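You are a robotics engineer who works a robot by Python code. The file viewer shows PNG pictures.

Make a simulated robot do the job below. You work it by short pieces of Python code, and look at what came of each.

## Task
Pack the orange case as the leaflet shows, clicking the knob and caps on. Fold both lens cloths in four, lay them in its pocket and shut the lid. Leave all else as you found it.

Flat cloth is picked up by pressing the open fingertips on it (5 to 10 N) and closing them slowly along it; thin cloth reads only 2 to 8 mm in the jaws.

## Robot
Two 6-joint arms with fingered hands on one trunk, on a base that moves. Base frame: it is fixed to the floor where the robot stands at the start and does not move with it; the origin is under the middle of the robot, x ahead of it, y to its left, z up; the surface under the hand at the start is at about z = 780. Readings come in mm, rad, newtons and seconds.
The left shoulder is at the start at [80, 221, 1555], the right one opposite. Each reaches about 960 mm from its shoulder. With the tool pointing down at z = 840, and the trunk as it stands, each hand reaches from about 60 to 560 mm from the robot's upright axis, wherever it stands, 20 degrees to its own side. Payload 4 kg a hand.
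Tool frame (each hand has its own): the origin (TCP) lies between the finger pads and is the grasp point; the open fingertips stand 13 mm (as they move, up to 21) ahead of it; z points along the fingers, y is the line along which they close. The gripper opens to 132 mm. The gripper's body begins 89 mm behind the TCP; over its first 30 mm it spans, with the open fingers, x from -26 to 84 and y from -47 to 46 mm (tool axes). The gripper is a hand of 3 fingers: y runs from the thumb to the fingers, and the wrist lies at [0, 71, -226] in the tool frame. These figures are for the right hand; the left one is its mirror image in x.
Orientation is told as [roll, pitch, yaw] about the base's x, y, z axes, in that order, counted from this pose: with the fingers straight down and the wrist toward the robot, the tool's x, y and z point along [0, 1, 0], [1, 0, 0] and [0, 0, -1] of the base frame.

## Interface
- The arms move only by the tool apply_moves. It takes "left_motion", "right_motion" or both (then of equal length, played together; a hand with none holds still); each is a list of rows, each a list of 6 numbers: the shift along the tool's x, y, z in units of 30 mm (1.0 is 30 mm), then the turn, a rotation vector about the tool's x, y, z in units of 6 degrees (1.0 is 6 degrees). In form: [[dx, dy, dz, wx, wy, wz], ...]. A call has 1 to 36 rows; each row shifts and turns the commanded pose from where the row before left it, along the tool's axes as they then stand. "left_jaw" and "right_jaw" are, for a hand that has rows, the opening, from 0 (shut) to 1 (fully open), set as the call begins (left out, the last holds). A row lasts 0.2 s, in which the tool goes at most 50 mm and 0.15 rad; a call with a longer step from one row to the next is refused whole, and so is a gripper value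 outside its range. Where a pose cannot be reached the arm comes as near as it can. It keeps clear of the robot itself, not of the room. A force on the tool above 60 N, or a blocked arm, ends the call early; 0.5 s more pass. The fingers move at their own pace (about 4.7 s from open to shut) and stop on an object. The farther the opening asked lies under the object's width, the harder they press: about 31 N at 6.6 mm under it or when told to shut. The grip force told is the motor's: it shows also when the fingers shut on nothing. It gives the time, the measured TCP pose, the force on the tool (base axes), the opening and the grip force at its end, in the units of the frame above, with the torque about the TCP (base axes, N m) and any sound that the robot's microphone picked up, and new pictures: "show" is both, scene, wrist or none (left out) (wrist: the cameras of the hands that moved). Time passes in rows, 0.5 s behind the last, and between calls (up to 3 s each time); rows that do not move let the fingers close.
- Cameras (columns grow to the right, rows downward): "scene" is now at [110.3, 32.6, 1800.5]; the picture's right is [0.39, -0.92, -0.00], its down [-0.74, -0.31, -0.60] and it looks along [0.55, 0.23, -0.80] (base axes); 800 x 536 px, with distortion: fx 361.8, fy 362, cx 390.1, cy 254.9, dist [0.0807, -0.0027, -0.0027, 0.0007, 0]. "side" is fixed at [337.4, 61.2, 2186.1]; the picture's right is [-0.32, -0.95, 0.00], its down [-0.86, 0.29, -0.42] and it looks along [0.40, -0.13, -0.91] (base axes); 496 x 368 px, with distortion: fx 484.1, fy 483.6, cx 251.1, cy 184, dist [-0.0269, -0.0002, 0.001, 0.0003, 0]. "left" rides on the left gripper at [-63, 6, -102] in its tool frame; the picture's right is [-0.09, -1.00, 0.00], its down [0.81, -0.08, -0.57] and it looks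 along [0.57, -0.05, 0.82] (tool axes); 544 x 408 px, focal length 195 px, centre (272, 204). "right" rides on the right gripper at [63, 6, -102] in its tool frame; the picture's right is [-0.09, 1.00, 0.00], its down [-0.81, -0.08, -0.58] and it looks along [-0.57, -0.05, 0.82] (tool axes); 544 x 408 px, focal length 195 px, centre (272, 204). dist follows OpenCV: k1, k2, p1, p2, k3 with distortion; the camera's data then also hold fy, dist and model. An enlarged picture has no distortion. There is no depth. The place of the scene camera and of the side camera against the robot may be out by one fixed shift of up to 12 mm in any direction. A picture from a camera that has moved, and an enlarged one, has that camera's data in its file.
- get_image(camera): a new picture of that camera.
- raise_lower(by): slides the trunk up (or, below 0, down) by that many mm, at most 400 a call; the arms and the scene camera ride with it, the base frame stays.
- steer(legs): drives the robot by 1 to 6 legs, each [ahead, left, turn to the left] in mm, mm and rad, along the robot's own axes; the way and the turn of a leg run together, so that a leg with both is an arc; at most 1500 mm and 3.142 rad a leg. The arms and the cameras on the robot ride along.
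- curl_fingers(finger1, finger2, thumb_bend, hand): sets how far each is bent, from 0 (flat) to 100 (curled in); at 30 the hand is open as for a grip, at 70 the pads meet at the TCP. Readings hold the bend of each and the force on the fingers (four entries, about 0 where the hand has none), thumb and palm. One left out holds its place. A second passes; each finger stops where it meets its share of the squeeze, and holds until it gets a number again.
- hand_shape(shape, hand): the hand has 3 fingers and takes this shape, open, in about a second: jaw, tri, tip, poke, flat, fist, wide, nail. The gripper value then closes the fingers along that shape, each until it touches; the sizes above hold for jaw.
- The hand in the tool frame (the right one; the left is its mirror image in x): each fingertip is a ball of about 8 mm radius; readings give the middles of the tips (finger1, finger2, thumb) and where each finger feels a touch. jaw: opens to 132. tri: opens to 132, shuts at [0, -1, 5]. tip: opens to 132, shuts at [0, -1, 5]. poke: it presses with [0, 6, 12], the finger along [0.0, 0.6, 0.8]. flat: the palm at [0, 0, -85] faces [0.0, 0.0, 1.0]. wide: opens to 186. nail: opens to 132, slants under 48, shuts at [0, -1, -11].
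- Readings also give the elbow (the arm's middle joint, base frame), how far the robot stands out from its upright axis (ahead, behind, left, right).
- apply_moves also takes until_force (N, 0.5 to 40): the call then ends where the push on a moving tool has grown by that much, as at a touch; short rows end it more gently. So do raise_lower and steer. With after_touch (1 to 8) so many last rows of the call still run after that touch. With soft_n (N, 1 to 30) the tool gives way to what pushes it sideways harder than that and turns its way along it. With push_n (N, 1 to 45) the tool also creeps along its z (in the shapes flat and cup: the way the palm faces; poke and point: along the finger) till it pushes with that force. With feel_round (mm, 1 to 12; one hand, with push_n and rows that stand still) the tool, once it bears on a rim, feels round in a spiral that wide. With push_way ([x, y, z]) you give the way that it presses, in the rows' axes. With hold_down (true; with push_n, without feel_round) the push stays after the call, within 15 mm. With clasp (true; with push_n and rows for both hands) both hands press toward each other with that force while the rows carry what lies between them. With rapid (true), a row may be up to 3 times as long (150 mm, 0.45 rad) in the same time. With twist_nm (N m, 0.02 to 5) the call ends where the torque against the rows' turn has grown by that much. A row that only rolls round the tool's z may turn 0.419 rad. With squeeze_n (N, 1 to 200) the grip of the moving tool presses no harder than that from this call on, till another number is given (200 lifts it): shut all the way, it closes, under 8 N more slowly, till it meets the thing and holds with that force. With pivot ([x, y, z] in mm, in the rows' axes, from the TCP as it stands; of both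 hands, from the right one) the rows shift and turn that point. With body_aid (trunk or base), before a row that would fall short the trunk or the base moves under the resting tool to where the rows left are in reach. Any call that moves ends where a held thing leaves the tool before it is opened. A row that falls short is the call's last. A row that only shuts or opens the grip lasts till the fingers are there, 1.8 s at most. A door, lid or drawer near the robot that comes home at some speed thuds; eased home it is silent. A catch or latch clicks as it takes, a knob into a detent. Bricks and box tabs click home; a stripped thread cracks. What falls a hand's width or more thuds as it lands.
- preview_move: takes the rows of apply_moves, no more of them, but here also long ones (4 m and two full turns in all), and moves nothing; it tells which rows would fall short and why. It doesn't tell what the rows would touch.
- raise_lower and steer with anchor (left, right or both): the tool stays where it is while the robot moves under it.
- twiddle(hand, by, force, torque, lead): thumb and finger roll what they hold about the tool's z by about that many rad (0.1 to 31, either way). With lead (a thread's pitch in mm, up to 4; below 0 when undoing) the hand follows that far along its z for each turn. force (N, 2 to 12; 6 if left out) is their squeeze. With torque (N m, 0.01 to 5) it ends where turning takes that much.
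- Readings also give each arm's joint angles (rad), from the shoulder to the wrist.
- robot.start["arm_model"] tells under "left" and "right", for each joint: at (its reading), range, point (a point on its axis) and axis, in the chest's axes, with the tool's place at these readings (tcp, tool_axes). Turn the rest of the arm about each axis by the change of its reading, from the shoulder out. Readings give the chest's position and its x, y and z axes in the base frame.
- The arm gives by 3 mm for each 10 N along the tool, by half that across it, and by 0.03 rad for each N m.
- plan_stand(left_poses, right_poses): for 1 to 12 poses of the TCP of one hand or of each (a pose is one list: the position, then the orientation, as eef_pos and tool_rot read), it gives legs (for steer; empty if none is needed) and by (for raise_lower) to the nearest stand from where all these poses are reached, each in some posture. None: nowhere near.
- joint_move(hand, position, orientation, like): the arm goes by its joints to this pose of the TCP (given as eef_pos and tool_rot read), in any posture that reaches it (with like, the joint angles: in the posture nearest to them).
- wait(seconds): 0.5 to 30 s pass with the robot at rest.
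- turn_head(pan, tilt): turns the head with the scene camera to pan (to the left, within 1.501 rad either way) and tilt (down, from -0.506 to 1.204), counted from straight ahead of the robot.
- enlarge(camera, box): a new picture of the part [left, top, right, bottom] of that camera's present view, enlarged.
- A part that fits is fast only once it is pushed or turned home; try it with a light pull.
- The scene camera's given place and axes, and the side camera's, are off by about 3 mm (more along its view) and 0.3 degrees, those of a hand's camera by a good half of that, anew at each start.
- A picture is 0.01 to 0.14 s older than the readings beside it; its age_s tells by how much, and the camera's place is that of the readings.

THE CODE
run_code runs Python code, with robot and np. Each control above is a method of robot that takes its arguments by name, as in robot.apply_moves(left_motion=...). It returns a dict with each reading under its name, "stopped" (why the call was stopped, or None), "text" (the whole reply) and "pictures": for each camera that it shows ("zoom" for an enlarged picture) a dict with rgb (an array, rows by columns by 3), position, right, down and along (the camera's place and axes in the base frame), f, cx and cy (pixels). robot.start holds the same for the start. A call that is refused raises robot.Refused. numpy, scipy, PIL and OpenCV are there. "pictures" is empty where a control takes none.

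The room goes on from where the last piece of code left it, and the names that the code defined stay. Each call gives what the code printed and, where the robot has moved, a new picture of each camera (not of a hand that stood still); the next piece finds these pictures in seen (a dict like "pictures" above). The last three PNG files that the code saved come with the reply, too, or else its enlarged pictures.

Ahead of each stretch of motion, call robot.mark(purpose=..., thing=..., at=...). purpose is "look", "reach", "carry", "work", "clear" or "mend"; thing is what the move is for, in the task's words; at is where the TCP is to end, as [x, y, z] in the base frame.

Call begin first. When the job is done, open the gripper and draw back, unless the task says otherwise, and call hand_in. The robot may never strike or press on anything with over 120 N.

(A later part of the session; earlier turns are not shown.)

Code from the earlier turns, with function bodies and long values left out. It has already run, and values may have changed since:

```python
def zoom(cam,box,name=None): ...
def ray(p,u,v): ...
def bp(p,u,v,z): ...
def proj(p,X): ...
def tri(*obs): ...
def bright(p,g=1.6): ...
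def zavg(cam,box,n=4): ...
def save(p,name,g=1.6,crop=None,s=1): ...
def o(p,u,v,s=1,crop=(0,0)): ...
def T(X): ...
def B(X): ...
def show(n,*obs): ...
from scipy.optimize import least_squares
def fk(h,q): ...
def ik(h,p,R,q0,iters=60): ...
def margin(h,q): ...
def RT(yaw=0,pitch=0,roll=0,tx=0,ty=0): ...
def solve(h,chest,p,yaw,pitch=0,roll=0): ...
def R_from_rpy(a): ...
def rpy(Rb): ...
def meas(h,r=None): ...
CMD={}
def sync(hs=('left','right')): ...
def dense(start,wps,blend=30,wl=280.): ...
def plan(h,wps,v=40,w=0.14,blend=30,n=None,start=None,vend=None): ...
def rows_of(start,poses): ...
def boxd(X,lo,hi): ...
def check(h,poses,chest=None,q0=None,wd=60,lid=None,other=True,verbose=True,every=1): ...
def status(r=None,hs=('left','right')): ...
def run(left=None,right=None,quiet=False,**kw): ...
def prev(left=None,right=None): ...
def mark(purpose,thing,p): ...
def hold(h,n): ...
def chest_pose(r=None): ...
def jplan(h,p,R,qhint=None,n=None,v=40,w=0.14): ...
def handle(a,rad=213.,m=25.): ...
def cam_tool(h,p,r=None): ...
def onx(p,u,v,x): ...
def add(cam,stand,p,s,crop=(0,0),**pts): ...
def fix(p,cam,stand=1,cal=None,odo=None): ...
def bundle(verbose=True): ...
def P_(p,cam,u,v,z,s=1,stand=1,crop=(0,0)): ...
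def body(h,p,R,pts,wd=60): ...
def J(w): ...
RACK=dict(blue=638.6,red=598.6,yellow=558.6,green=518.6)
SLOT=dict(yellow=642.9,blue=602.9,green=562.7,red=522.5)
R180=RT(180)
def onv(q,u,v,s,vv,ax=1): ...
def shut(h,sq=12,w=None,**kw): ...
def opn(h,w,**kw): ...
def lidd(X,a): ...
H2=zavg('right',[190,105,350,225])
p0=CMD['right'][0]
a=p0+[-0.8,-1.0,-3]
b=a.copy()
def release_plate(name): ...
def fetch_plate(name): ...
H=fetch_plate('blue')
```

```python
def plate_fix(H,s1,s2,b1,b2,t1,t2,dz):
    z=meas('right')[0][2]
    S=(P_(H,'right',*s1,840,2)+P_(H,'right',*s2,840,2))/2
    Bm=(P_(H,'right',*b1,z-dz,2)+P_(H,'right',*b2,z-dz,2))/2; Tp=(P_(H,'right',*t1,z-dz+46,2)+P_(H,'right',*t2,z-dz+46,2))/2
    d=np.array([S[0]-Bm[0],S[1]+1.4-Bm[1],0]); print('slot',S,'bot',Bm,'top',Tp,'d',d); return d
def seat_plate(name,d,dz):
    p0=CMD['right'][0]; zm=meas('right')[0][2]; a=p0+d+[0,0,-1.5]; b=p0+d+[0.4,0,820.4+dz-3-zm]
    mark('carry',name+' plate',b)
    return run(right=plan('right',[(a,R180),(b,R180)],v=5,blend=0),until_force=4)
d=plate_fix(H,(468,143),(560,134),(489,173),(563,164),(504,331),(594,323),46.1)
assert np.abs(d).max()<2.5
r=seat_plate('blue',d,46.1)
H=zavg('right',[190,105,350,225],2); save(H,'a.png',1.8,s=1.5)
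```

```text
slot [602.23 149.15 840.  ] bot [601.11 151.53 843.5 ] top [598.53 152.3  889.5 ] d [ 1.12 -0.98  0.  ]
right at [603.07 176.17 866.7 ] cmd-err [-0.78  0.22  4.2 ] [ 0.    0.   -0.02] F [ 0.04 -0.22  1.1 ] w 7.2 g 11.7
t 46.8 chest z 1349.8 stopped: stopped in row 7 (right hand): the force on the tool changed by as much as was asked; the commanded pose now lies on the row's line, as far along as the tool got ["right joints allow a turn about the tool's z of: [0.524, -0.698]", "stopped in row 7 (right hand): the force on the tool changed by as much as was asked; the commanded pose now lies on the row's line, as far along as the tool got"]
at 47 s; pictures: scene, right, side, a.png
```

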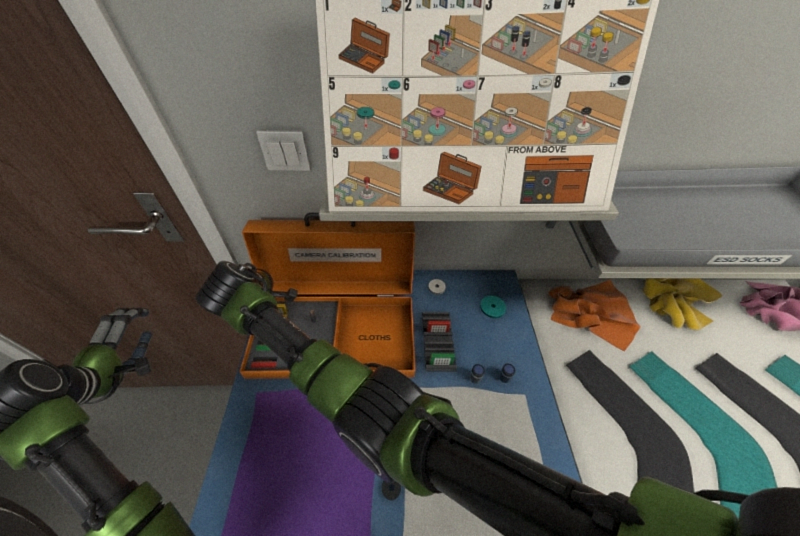

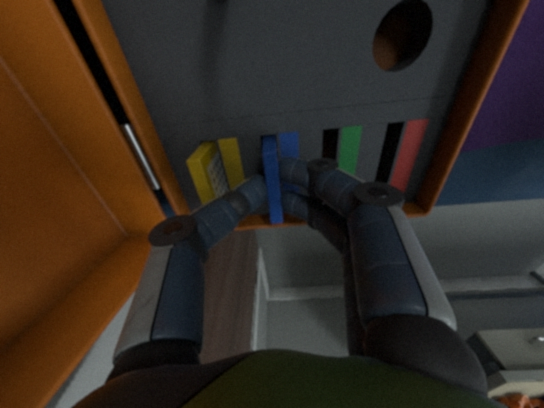

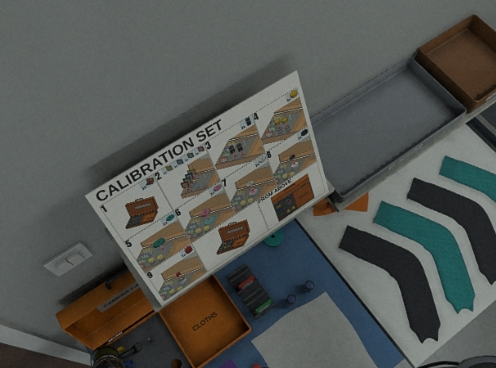

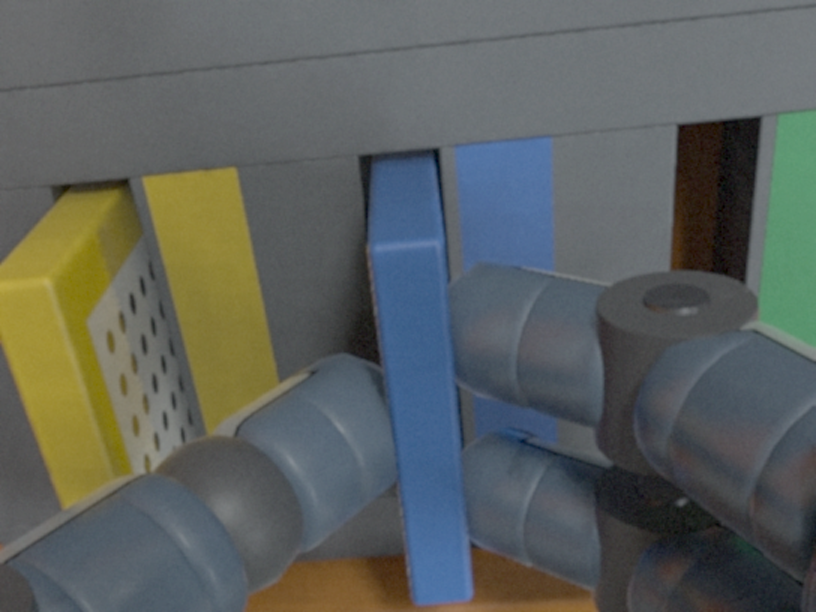

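```python
def release_plate(name):
    p=CMD['right'][0]; mark('clear',name+' plate',p+[0,0,40]); return opn('right',15.5,quiet=True)
def fetch_plate(name):
    p=CMD['right'][0]; g=np.array([RACK[name],-211.5,866.])
    ps=plan('right',[(p+[0,0,38],R180),(g+[0,0,38],R180),(g+[0,0,20],R180)],blend=26); check('right',ps,wd=17)
    mark('reach',name+' plate',g); run(right=ps)
    e=meas('right')[0]-CMD['right'][0]
    run(right=plan('right',[(g-e,R180)],v=14))
    r=shut('right',12); assert 3.5<r['right_gripper_width']<10
    dz=meas('right')[0][2]-821.5
    g=CMD['right'][0]; tgt=np.array([SLOT[name]-0.4,175.8,890.])-e
    um=min(SLOT[name],592)
    ps=plan('right',[(g+[0,0,48],R180),(np.array([um,40,914]),R180),(tgt+[0,0,24],R180),(tgt,R180)],blend=24); check('right',ps,wd=8)
    mark('carry',name+' plate',tgt-[0,0,27]); run(right=ps)
    H=zavg('right',[190,105,350,225],3); save(H,'a.png',1.8,s=2); return H,dz
release_plate('blue')
H,dz=fetch_plate('green'); print(dz)
```

```text
right 13 rows; ikerr 0.0 margin 0.14 dq 0.2 {'case': (34, 'finger')} q [-0.33 -0.06  0.    2.15 -0.21 -1.43 -2.85]
right at [ 519.02 -212.9   886.4 ] cmd-err [ 0.42 -1.4   0.4 ] [0.11 0.11 0.09] F [-0.27 -0.55  0.  ] w 17.2 g 0.1
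t 51.1 chest z 1349.9 stopped: None ["right joints allow a turn about the tool's z of: [1.222, 0.0]"]
right at [ 518.81 -211.89  865.6 ] cmd-err [ 0.63 -1.79 -0.  ] [ 0.    0.11 -0.02] F [0.15 0.16 0.3 ] w 17.2 g 0.1
t 51.9 chest z 1349.9 stopped: None ["right joints allow a turn about the tool's z of: [1.222, 0.0]"]
right at [ 518.52 -211.8   865.6 ] cmd-err [ 0.34 -1.7  -0.  ] [ 0.    0.11 -0.02] F [-0.7   0.11  0.2 ] w 4.8 g 12.0
t 53.4 chest z 1349.9 stopped: None ["right joints allow a turn about the tool's z of: [1.222, 0.0]"]
right 13 rows; ikerr 0.0 margin 0.15 dq 0.15 {'case': (38, 'finger')} q [-0.94  0.7   0.    1.06 -0.56 -1.35 -2.19]
right at [562.11 175.87 889.2 ] cmd-err [ 0.24 -1.33 -0.4 ] [-0.11  0.11 -0.02] F [-0.24  0.59 -0.3 ] w 4.0 g 12.2
t 56.6 chest z 1349.9 stopped: None ["right joints allow a turn about the tool's z of: [1.047, -0.698]"]
44.10000000000002
at 57 s; pictures: scene, right, side, a.png
```

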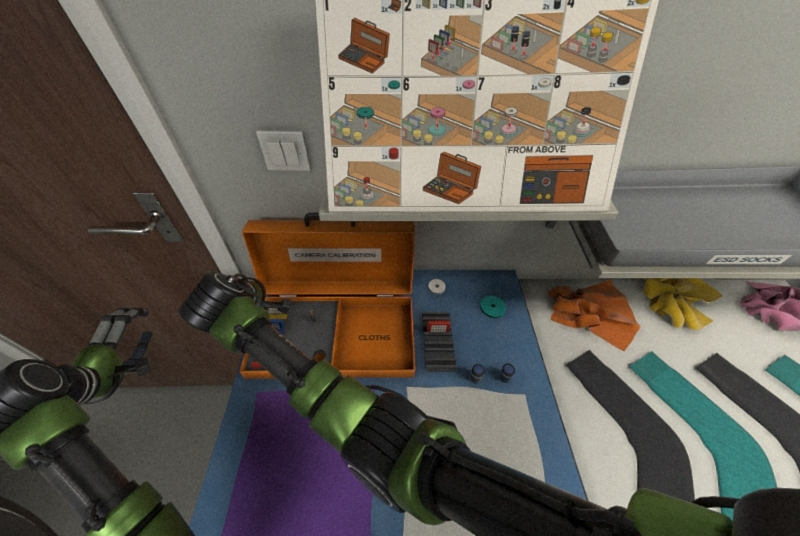

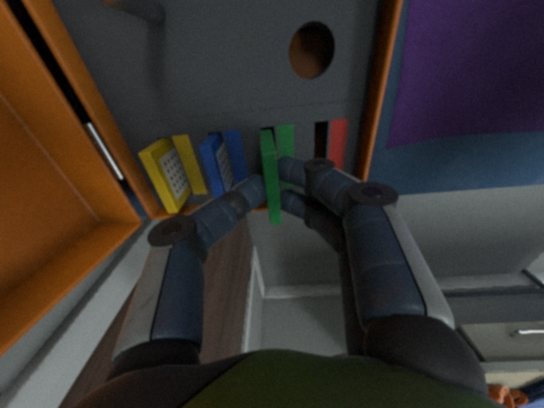

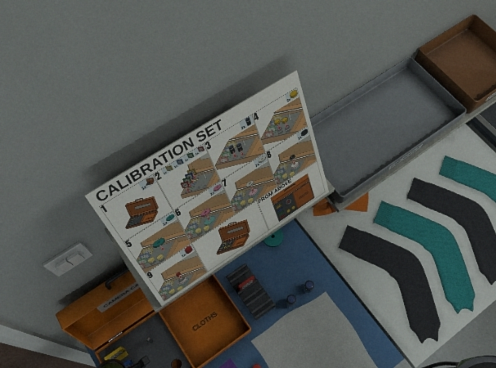

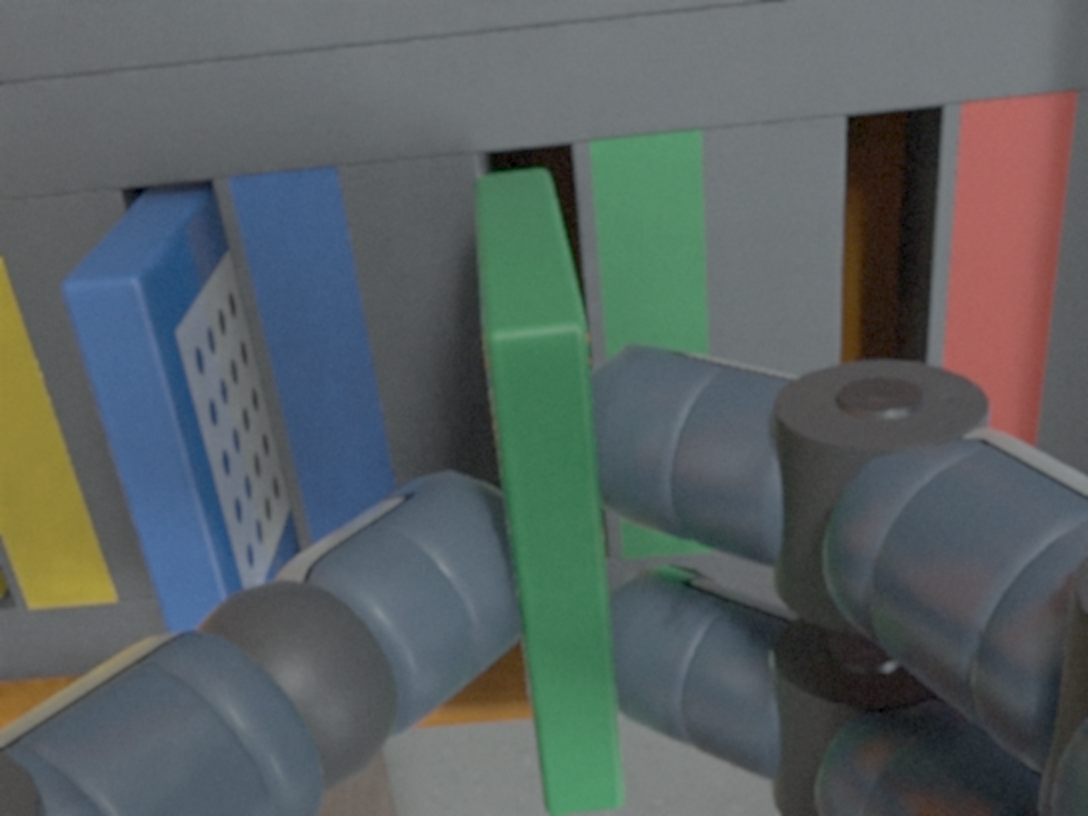

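```python
d=plate_fix(H,(479,153),(572,144),(477,176),(549,166),(492,335),(586,327),dz)
assert np.abs(d).max()<2.5
r=seat_plate('green',d,dz)
assert meas('right')[0][2]-dz<822.5
release_plate('green')
H,dz=fetch_plate('red'); print(dz)
```

```text
slot [562.42 149.39 840.  ] bot [563.76 150.33 845.1 ] top [560.59 150.98 891.1 ] d [-1.34  0.46  0.  ]
right at [560.99 176.63 864.8 ] cmd-err [ 0.05 -1.02  2.9 ] [ 0.    0.11 -0.02] F [ 0.1  -0.03  1.2 ] w 4.0 g 11.9
t 58.9 chest z 1349.8 stopped: stopped in row 8 (right hand): the force on the tool changed by as much as was asked; the commanded pose now lies on the row's line, as far along as the tool got ["right joints allow a turn about the tool's z of: [0.873, -0.698]", "stopped in row 8 (right hand): the force on the tool changed by as much as was asked; the commanded pose now lies on the row's line, as far along as the tool got"]
right 13 rows; ikerr 0.0 margin 0.1 dq 0.14 {'shelf': (38, 'wrist'), 'case': (32, 'finger')} q [-0.26  0.14  0.    1.92 -0.17 -1.38 -2.9 ]
right at [ 599.16 -211.96  887.  ] cmd-err [ 0.56 -0.46  1.  ] [0.11 0.11 0.09] F [0.  0.  0.2] w 16.8 g 0.1
t 63.1 chest z 1349.9 stopped: None ["right joints allow a turn about the tool's z of: [1.396, 0.0]"]
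right at [ 598.85 -210.92  865.5 ] cmd-err [0.8  0.13 0.5 ] [ 0.    0.11 -0.02] F [-0.33  0.62  0.  ] w 16.8 g 0.1
t 64.2 chest z 1349.9 stopped: None ["right joints allow a turn about the tool's z of: [1.396, 0.0]"]
right at [ 598.97 -210.85  865.6 ] cmd-err [0.93 0.19 0.6 ] [ 0.    0.11 -0.02] F [-0.3  0.4 -0.1] w 3.2 g 12.2
t 65.5 chest z 1349.9 stopped: None ["right joints allow a turn about the tool's z of: [1.396, 0.0]"]
Traceback (most recent call last):
  File "code37", line 7, in <module>
    H,dz=fetch_plate('red'); print(dz)
         ~~~~~~~~~~~^^^^^^^
  File "code36", line 10, in fetch_plate
    r=shut('right',12); assert 3.5<r['right_gripper_width']<10
                               ^^^^^^^^^^^^^^^^^^^^^^^^^^^^^^^
AssertionError
at 66 s; pictures: scene, right, side
```

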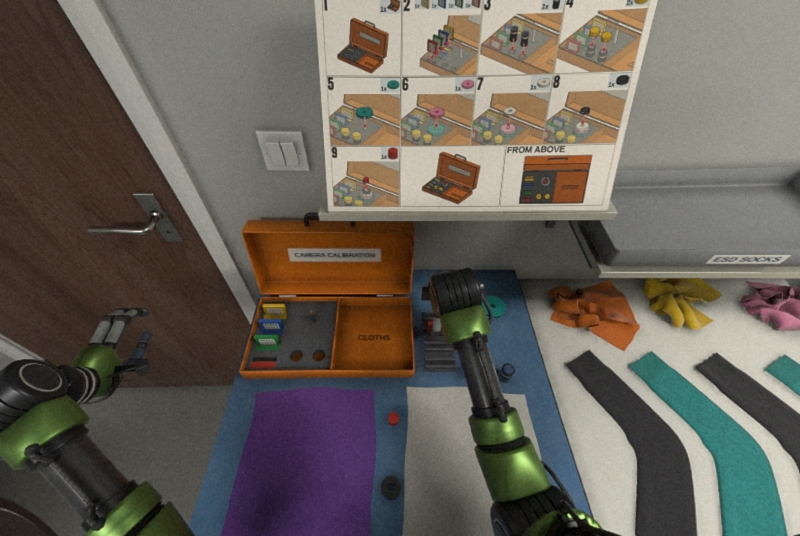

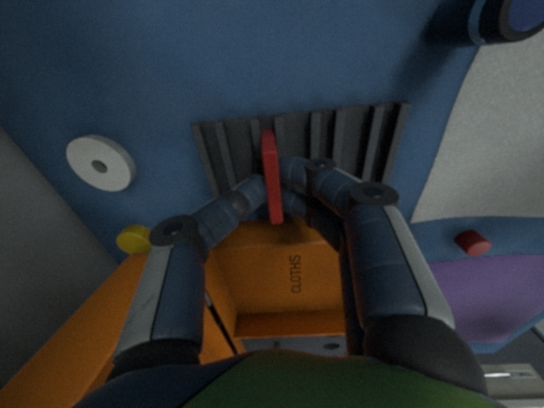

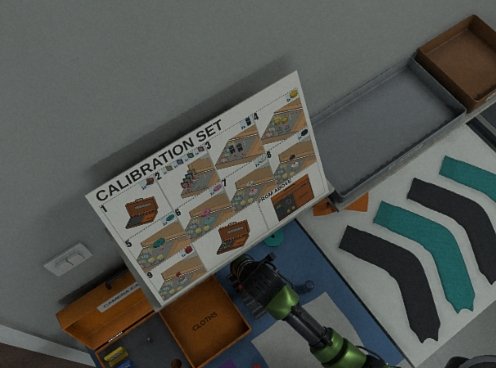

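```python
H3=zavg('right',[50,120,230,270],3); 
name='red'; e=np.array([0.6,-0.3,0.7]); dz=meas('right')[0][2]-821.5
g=CMD['right'][0]; tgt=np.array([SLOT[name]-1.1,176.6,890.])-e
ps=plan('right',[(g+[0,0,48],R180),(tgt+[0,-60,26],R180),(tgt+[0,0,22],R180),(tgt,R180)],blend=24); check('right',ps,wd=8)
mark('carry',name+' plate',tgt-[0,0,27]); run(right=ps)
H=zavg('right',[190,105,350,225],3); save(H,'a.png',1.8,s=2); save(H3,'b.png',1.8,s=2)
```

```text
right 14 rows; ikerr 0.0 margin 0.1 dq 0.14 {'shelf': (31, 'wrist'), 'case': (37, 'finger')} q [-1.    0.62  0.    1.2  -0.58 -1.43 -2.17]
right at [520.77 177.04 889.  ] cmd-err [-0.03  0.14 -0.3 ] [-0.11  0.11 -0.02] F [ 0.09 -1.07 -0.2 ] w 3.2 g 12.4
t 68.8 chest z 1350.0 stopped: None ["right joints allow a turn about the tool's z of: [1.396, -0.698]"]
at 69 s; pictures: scene, right, side, a.png, b.png
```

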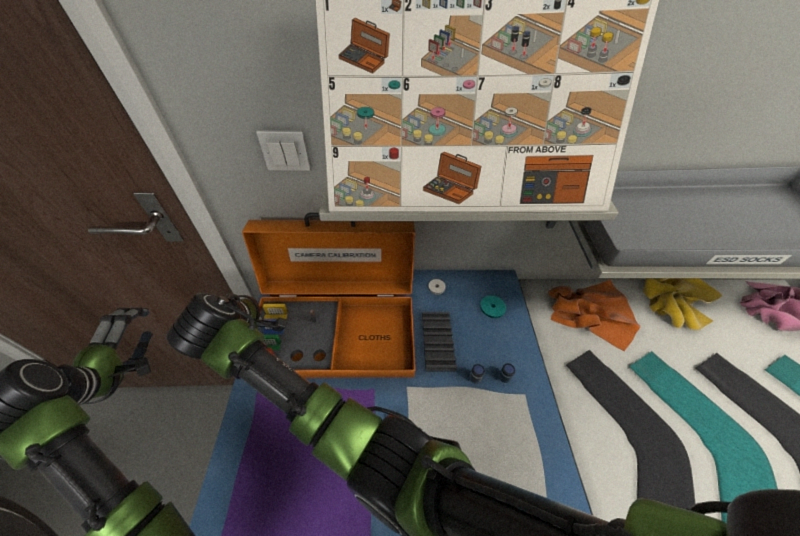

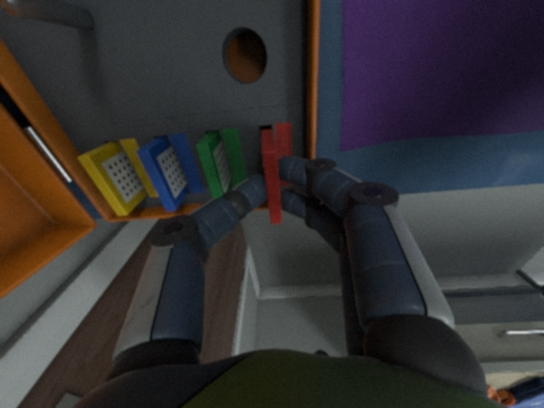

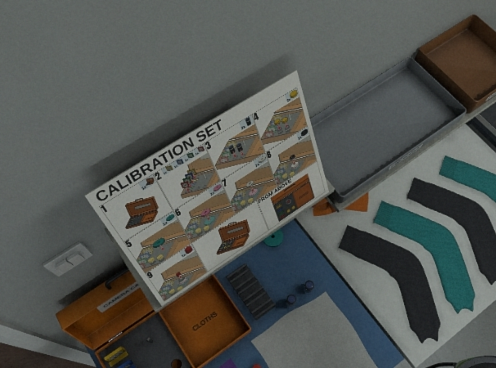

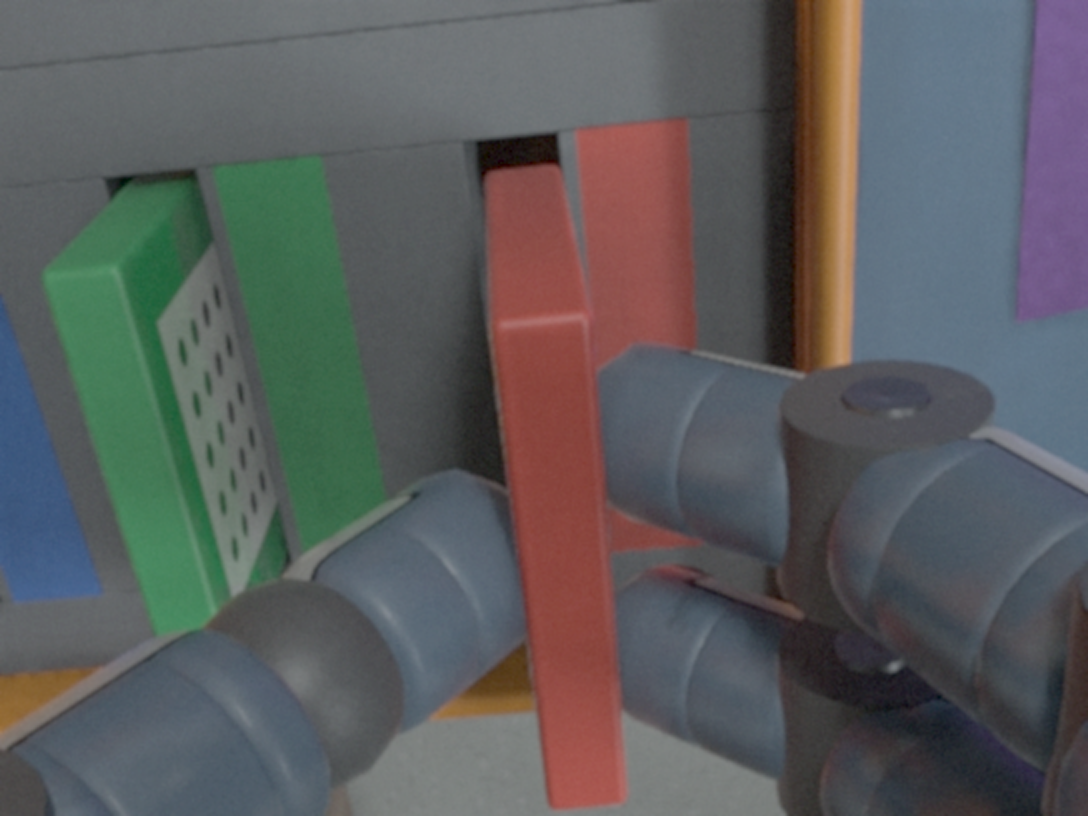

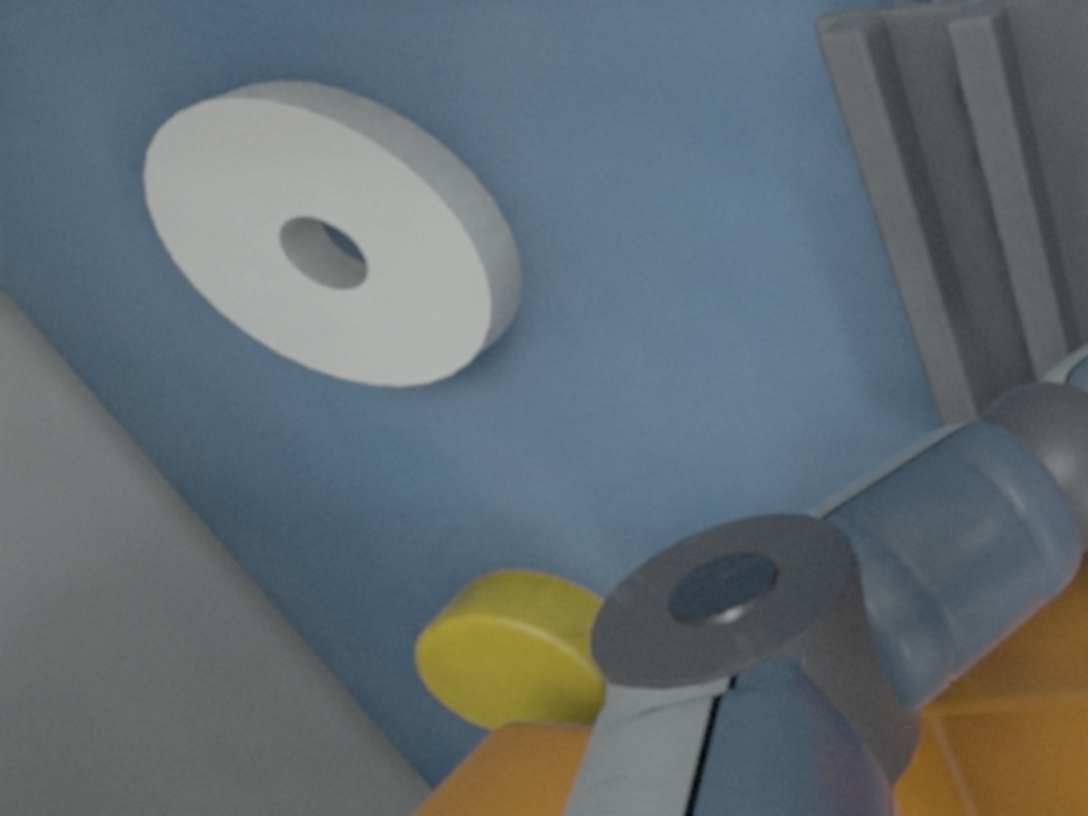

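```python
H4=zavg('right',[170,10,310,115],3)
d=plate_fix(H,(464,141),(559,131),(485,171),(560,163),(498,326),(591,317),dz)
assert np.abs(d).max()<2.5
r=seat_plate('red',d,dz)
assert meas('right')[0][2]-dz<822.5
release_plate('red')
p=CMD['right'][0]; gL=np.array([489.7,-284.2,858.]); R165=RT(165)
ps=plan('right',[(p+[0,0,38],R180),(gL+[0,0,44],R165),(gL+[0,0,26],R165)],blend=26); check('right',ps,wd=40)
mark('reach','lens',gL)
# lift clear first with the narrow opening, then open on the way
run(right=ps[:2],quiet=True); r=run(right=ps[2:],right_jaw=J(42))
H=zavg('right',[190,95,350,215],3); save(H,'a.png',1.8,s=2); save(H4,'b.png',1.8,s=2)
```

```text
slot [522.47 149.17 840.  ] bot [521.4  151.28 844.9 ] top [518.77 151.5  890.9 ] d [ 1.07 -0.71  0.  ]
right at [522.68 176.46 865.1 ] cmd-err [0.41 0.27 3.3 ] [-0.11  0.11 -0.02] F [ 0.02 -0.63  0.8 ] w 3.6 g 12.2
t 71.1 chest z 1349.9 stopped: stopped in row 8 (right hand): the force on the tool changed by as much as was asked; the commanded pose now lies on the row's line, as far along as the tool got ["right joints allow a turn about the tool's z of: [1.222, -0.698]", "stopped in row 8 (right hand): the force on the tool changed by as much as was asked; the commanded pose now lies on the row's line, as far along as the tool got"]
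right 15 rows; ikerr 0.0 margin 0.24 dq 0.14 {'case': (32, 'finger')} q [-0.18 -0.16  0.    2.25 -0.28 -1.44 -2.76]
right at [ 490.53 -285.34  883.5 ] cmd-err [ 0.83 -1.14 -0.5 ] [ 0.05 -0.25  0.02] F [ 0.13 -0.25  0.3 ] w 41.6 g 0.0
t 76.3 chest z 1349.9 stopped: None ["right joints allow a turn about the tool's z of: [1.047, -0.175]"]
at 76 s; pictures: scene, right, side, a.png, b.png
```

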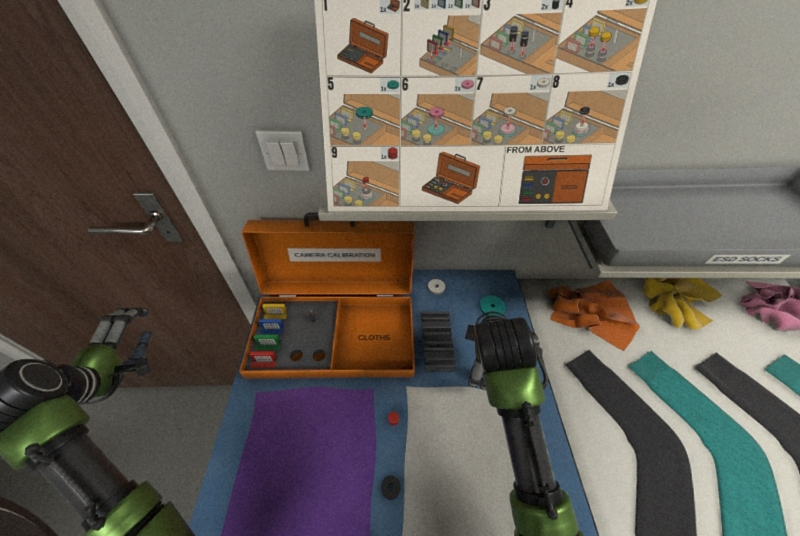

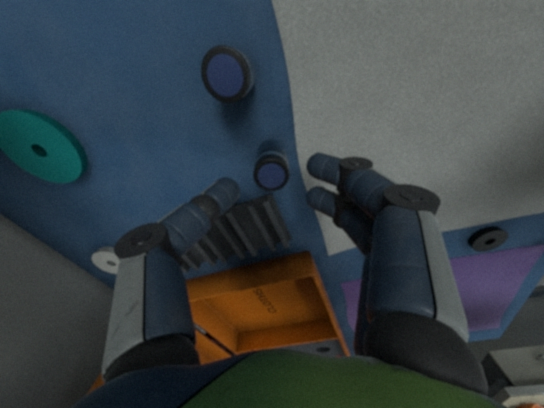

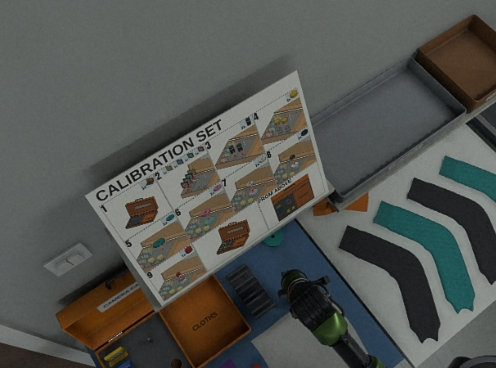

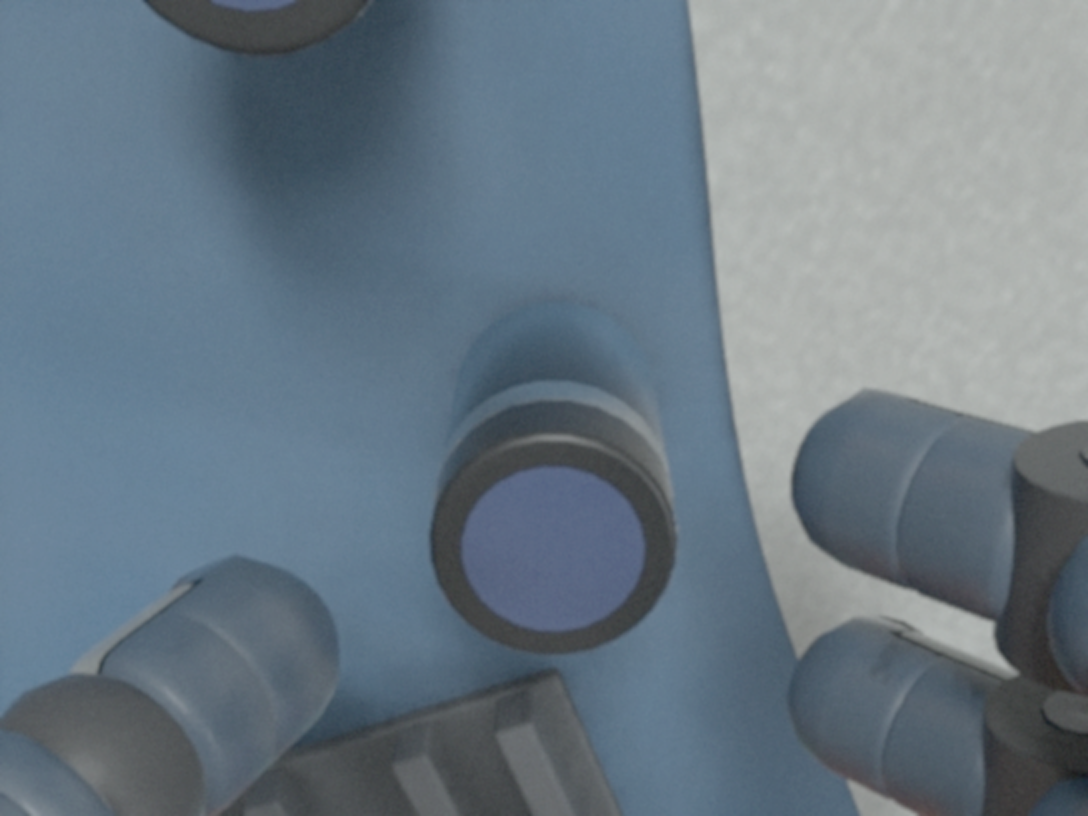

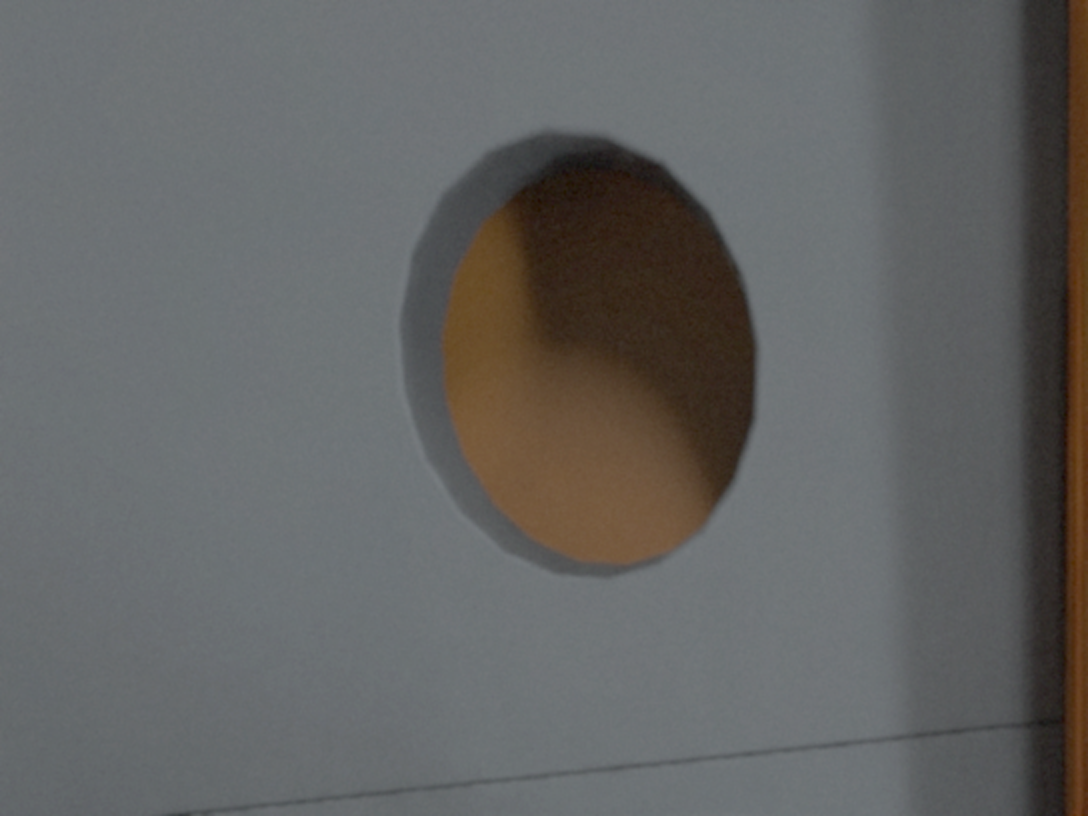

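```python
def circ(p,cam,pts,z,s=2,crop=(0,0),stand=1,r=None):
    X=np.array([P_(p,cam,u,v,z,s,stand,crop)[:2] for u,v in pts])
    if r is None:
        A=np.c_[2*X,np.ones(len(X))]; c=np.linalg.lstsq(A,(X**2).sum(1),rcond=None)[0]; rr=np.sqrt(c[2]+c[0]**2+c[1]**2); c=c[:2]
    else:
        A=np.c_[2*X,np.ones(len(X))]; c=np.linalg.lstsq(A,(X**2).sum(1),rcond=None)[0][:2]
        c=least_squares(lambda c:np.linalg.norm(X-c,axis=1)-r,c).x; rr=r
    print('centre',c,'dia',round(2*rr,2),'res',np.abs(np.linalg.norm(X-c,axis=1)-rr).max().round(2),'z',z); return np.r_[c,z]
hL=circ(H4,'right',[(401,325),(550,129),(757,350),(600,576),(430,470),(712,215),(440,195),(715,515)],840)
c=circ(H,'right',[(431,540),(676,540),(555,653),(555,436)],861)
circ(H,'right',[(461,545),(644,545),(553,466),(553,631)],861)
circ(H3,'right',[(144,175),(215,98),(492,305),(400,386),(270,350),(400,168)],824.5)
e=meas('right')[0]-CMD['right'][0]
g=np.r_[c[:2],858.]-R165[:,1]*1.5
run(right=plan('right',[(g-e,R165)],v=14))
r=shut('right',12); print(r['right_fingertips'],r['right_finger forces'])
H=zavg('right',[190,95,350,215],3); save(H,'a.png',1.8,s=2)
```

```text
centre [530.64 108.44] dia 28.51 res 0.2 z 840
centre [ 490.3  -284.72] dia 25.25 res 0.13 z 861
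centre [ 490.47 -284.57] dia 19.07 res 0.0 z 861
centre [ 733.95 -221.58] dia 44.54 res 0.61 z 824.5
right at [ 492.26 -284.82  858.2 ] cmd-err [ 1.33 -0.85 -0.3 ] [-0.06 -0.22  0.02] F [ 0.23 -0.28 -0.1 ] w 41.6 g 0.1
t 77.4 chest z 1349.9 stopped: None ["right joints allow a turn about the tool's z of: [1.047, -0.175]"]
right at [ 492.42 -284.98  858.1 ] cmd-err [ 1.5  -1.01 -0.4 ] [-0.06 -0.22  0.02] F [-0.34 -0.42  0.4 ] w 18.8 g 12.1
t 78.9 chest z 1349.8 stopped: None ["right joints allow a turn about the tool's z of: [1.047, -0.175]"]
[[11.5, 16.5, 4.8], [-11.6, 15.1, 5.2], [-0.9, -17.8, 2.4]] [5.9, 4.9, 0.1, 0.0, 10.8, 0.0]
at 79 s; pictures: scene, right, side, a.png
```

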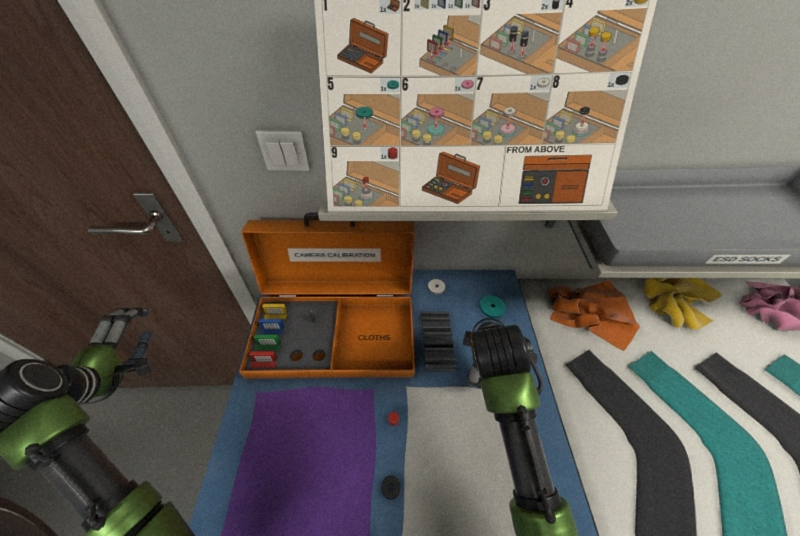

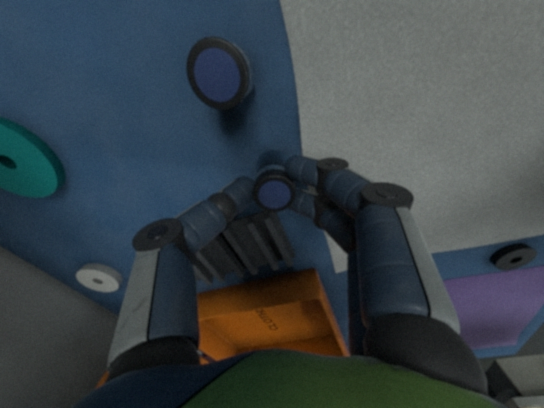

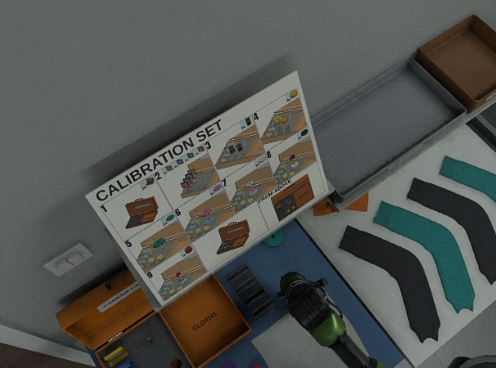

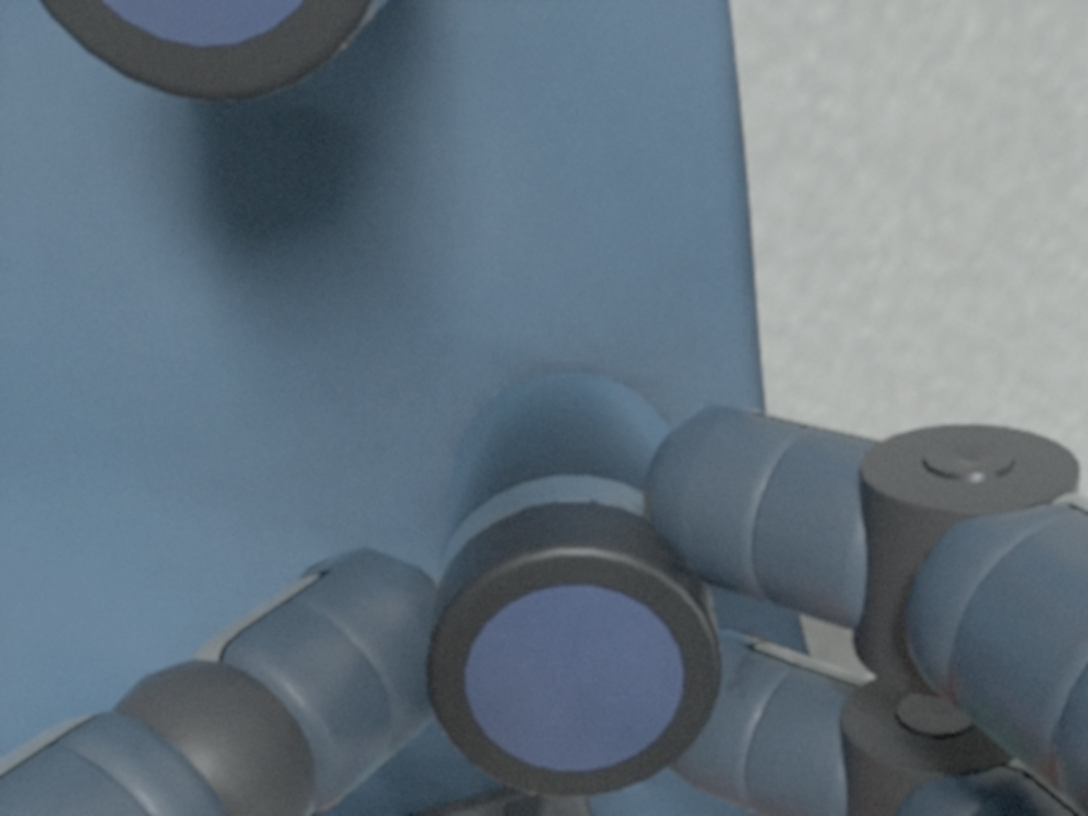

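```python
def inhand(h,X):
    p,R=meas(h); return R.T@(X-p)
c=circ(H,'right',[(465,678),(683,678),(574,585),(574,771)],861); lt=inhand('right',c); print(lt)
e=meas('right')[0]-CMD['right'][0]; g=CMD['right'][0]
tgt=np.array([hL[0],hL[1],887.])-R180@[lt[0],lt[1],0]-e
ps=plan('right',[(g+[0,10,52],R165),(tgt+[0,-45,24],R180),(tgt+[0,0,20],R180),(tgt,R180)],blend=24); check('right',ps,wd=20)
mark('carry','lens',tgt-[0,0,24]); run(right=ps)
H=zavg('right',[200,120,340,225],3); save(H,'a.png',2.0,s=2)
```

```text
centre [ 490.51 -283.85] dia 19.34 res 0.05 z 861
[-0.59  2.13 -2.91]
right 13 rows; ikerr 0.0 margin 0.27 dq 0.12 {'case': (35, 'finger')} q [-0.92  0.47  0.    1.44 -0.54 -1.46 -2.29]
right at [531.21 108.55 887.3 ] cmd-err [-0.07 -0.3  -0.1 ] [-0.11 -0.11  0.09] F [-0.03 -0.1  -0.3 ] w 18.8 g 12.0
t 82.1 chest z 1349.9 stopped: None ["right joints allow a turn about the tool's z of: [1.047, -0.698]"]
at 82 s; pictures: scene, right, side, a.png
```

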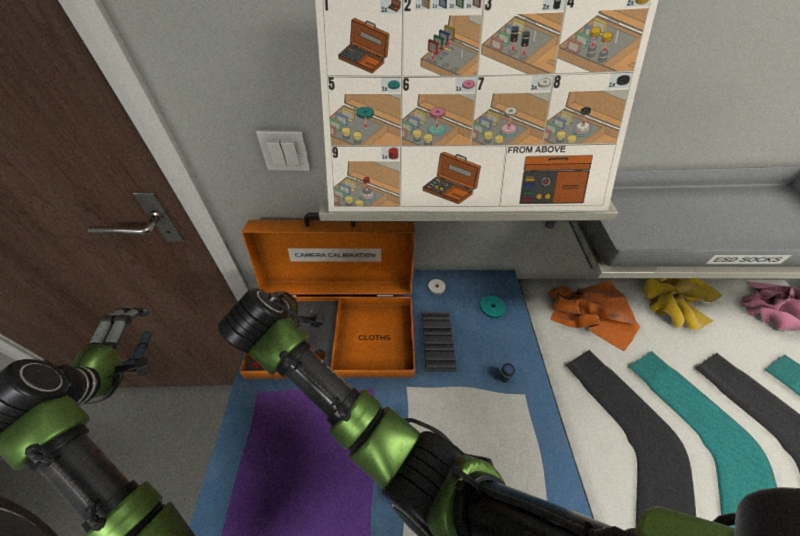

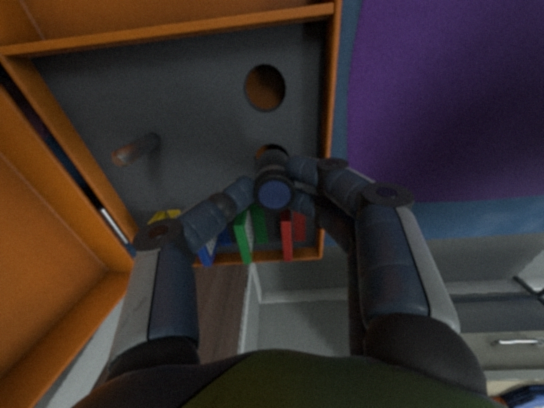

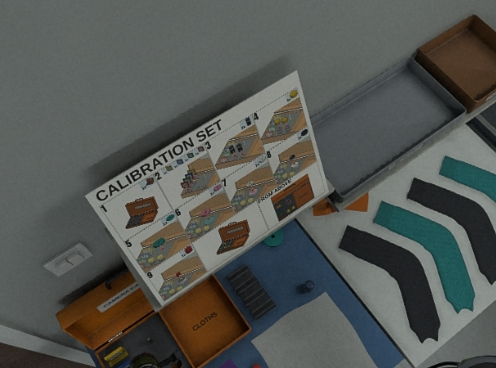

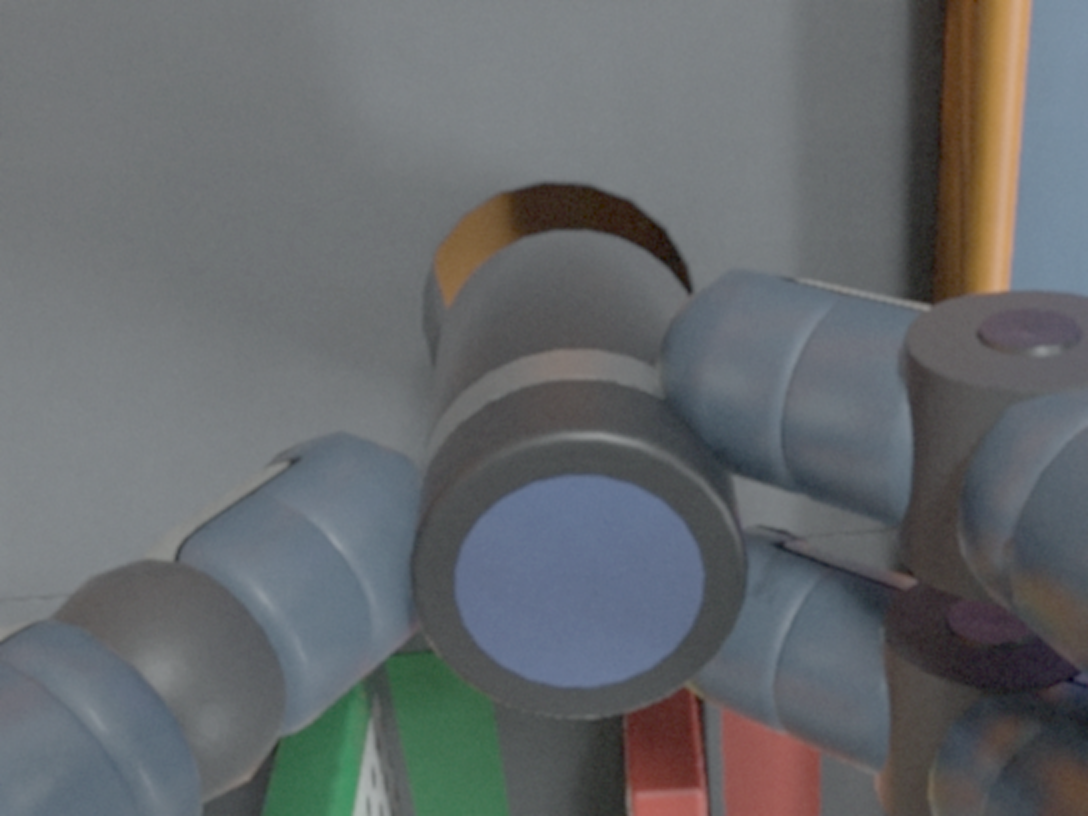

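```python
H5=zavg('right',[190,45,330,150],3); H6=zavg('right',[95,110,195,185],3)
z=meas('right')[0][2]
a=circ(H,'right',[(423,318),(437,253),(490,198),(560,183),(640,208),(690,280)],840,r=14.25)
b=circ(H,'right',[(449,306),(490,256),(530,235),(572,228),(630,242),(670,273),(690,296)],z-42.6,r=12.9)
t=circ(H,'right',[(455,581),(704,580),(580,475),(580,687)],z+2.9)
d=(a-b)*[1,1,0]; print(d)
assert np.abs(d).max()<2.5
p0=CMD['right'][0]; bb=p0+d+[0,0,820.5+42.6-3-z]
mark('carry','lens',bb)
r=run(right=plan('right',[(p0+d+[0,0,-2],R180),(bb,R180)],v=5,blend=0),until_force=4)
save(H5,'a.png',2.0,s=2); save(H6,'b.png',2.0,s=2)
```

```text
centre [530.54 108.26] dia 28.5 res 0.15 z 840
centre [529.39 109.94] dia 25.8 res 0.36 z 844.6999999999999
centre [528.93 109.44] dia 19.33 res 0.03 z 890.1999999999999
[ 1.15 -1.67 -0.  ]
right at [532.19 107.31 861.3 ] cmd-err [-0.23  0.13  1.1 ] [-0.11 -0.11  0.09] F [0.37 0.2  1.2 ] w 18.8 g 11.7
t 84.0 chest z 1349.9 stopped: None ["right joints allow a turn about the tool's z of: [1.222, -0.698]"]
at 84 s; pictures: scene, right, side, a.png, b.png
```

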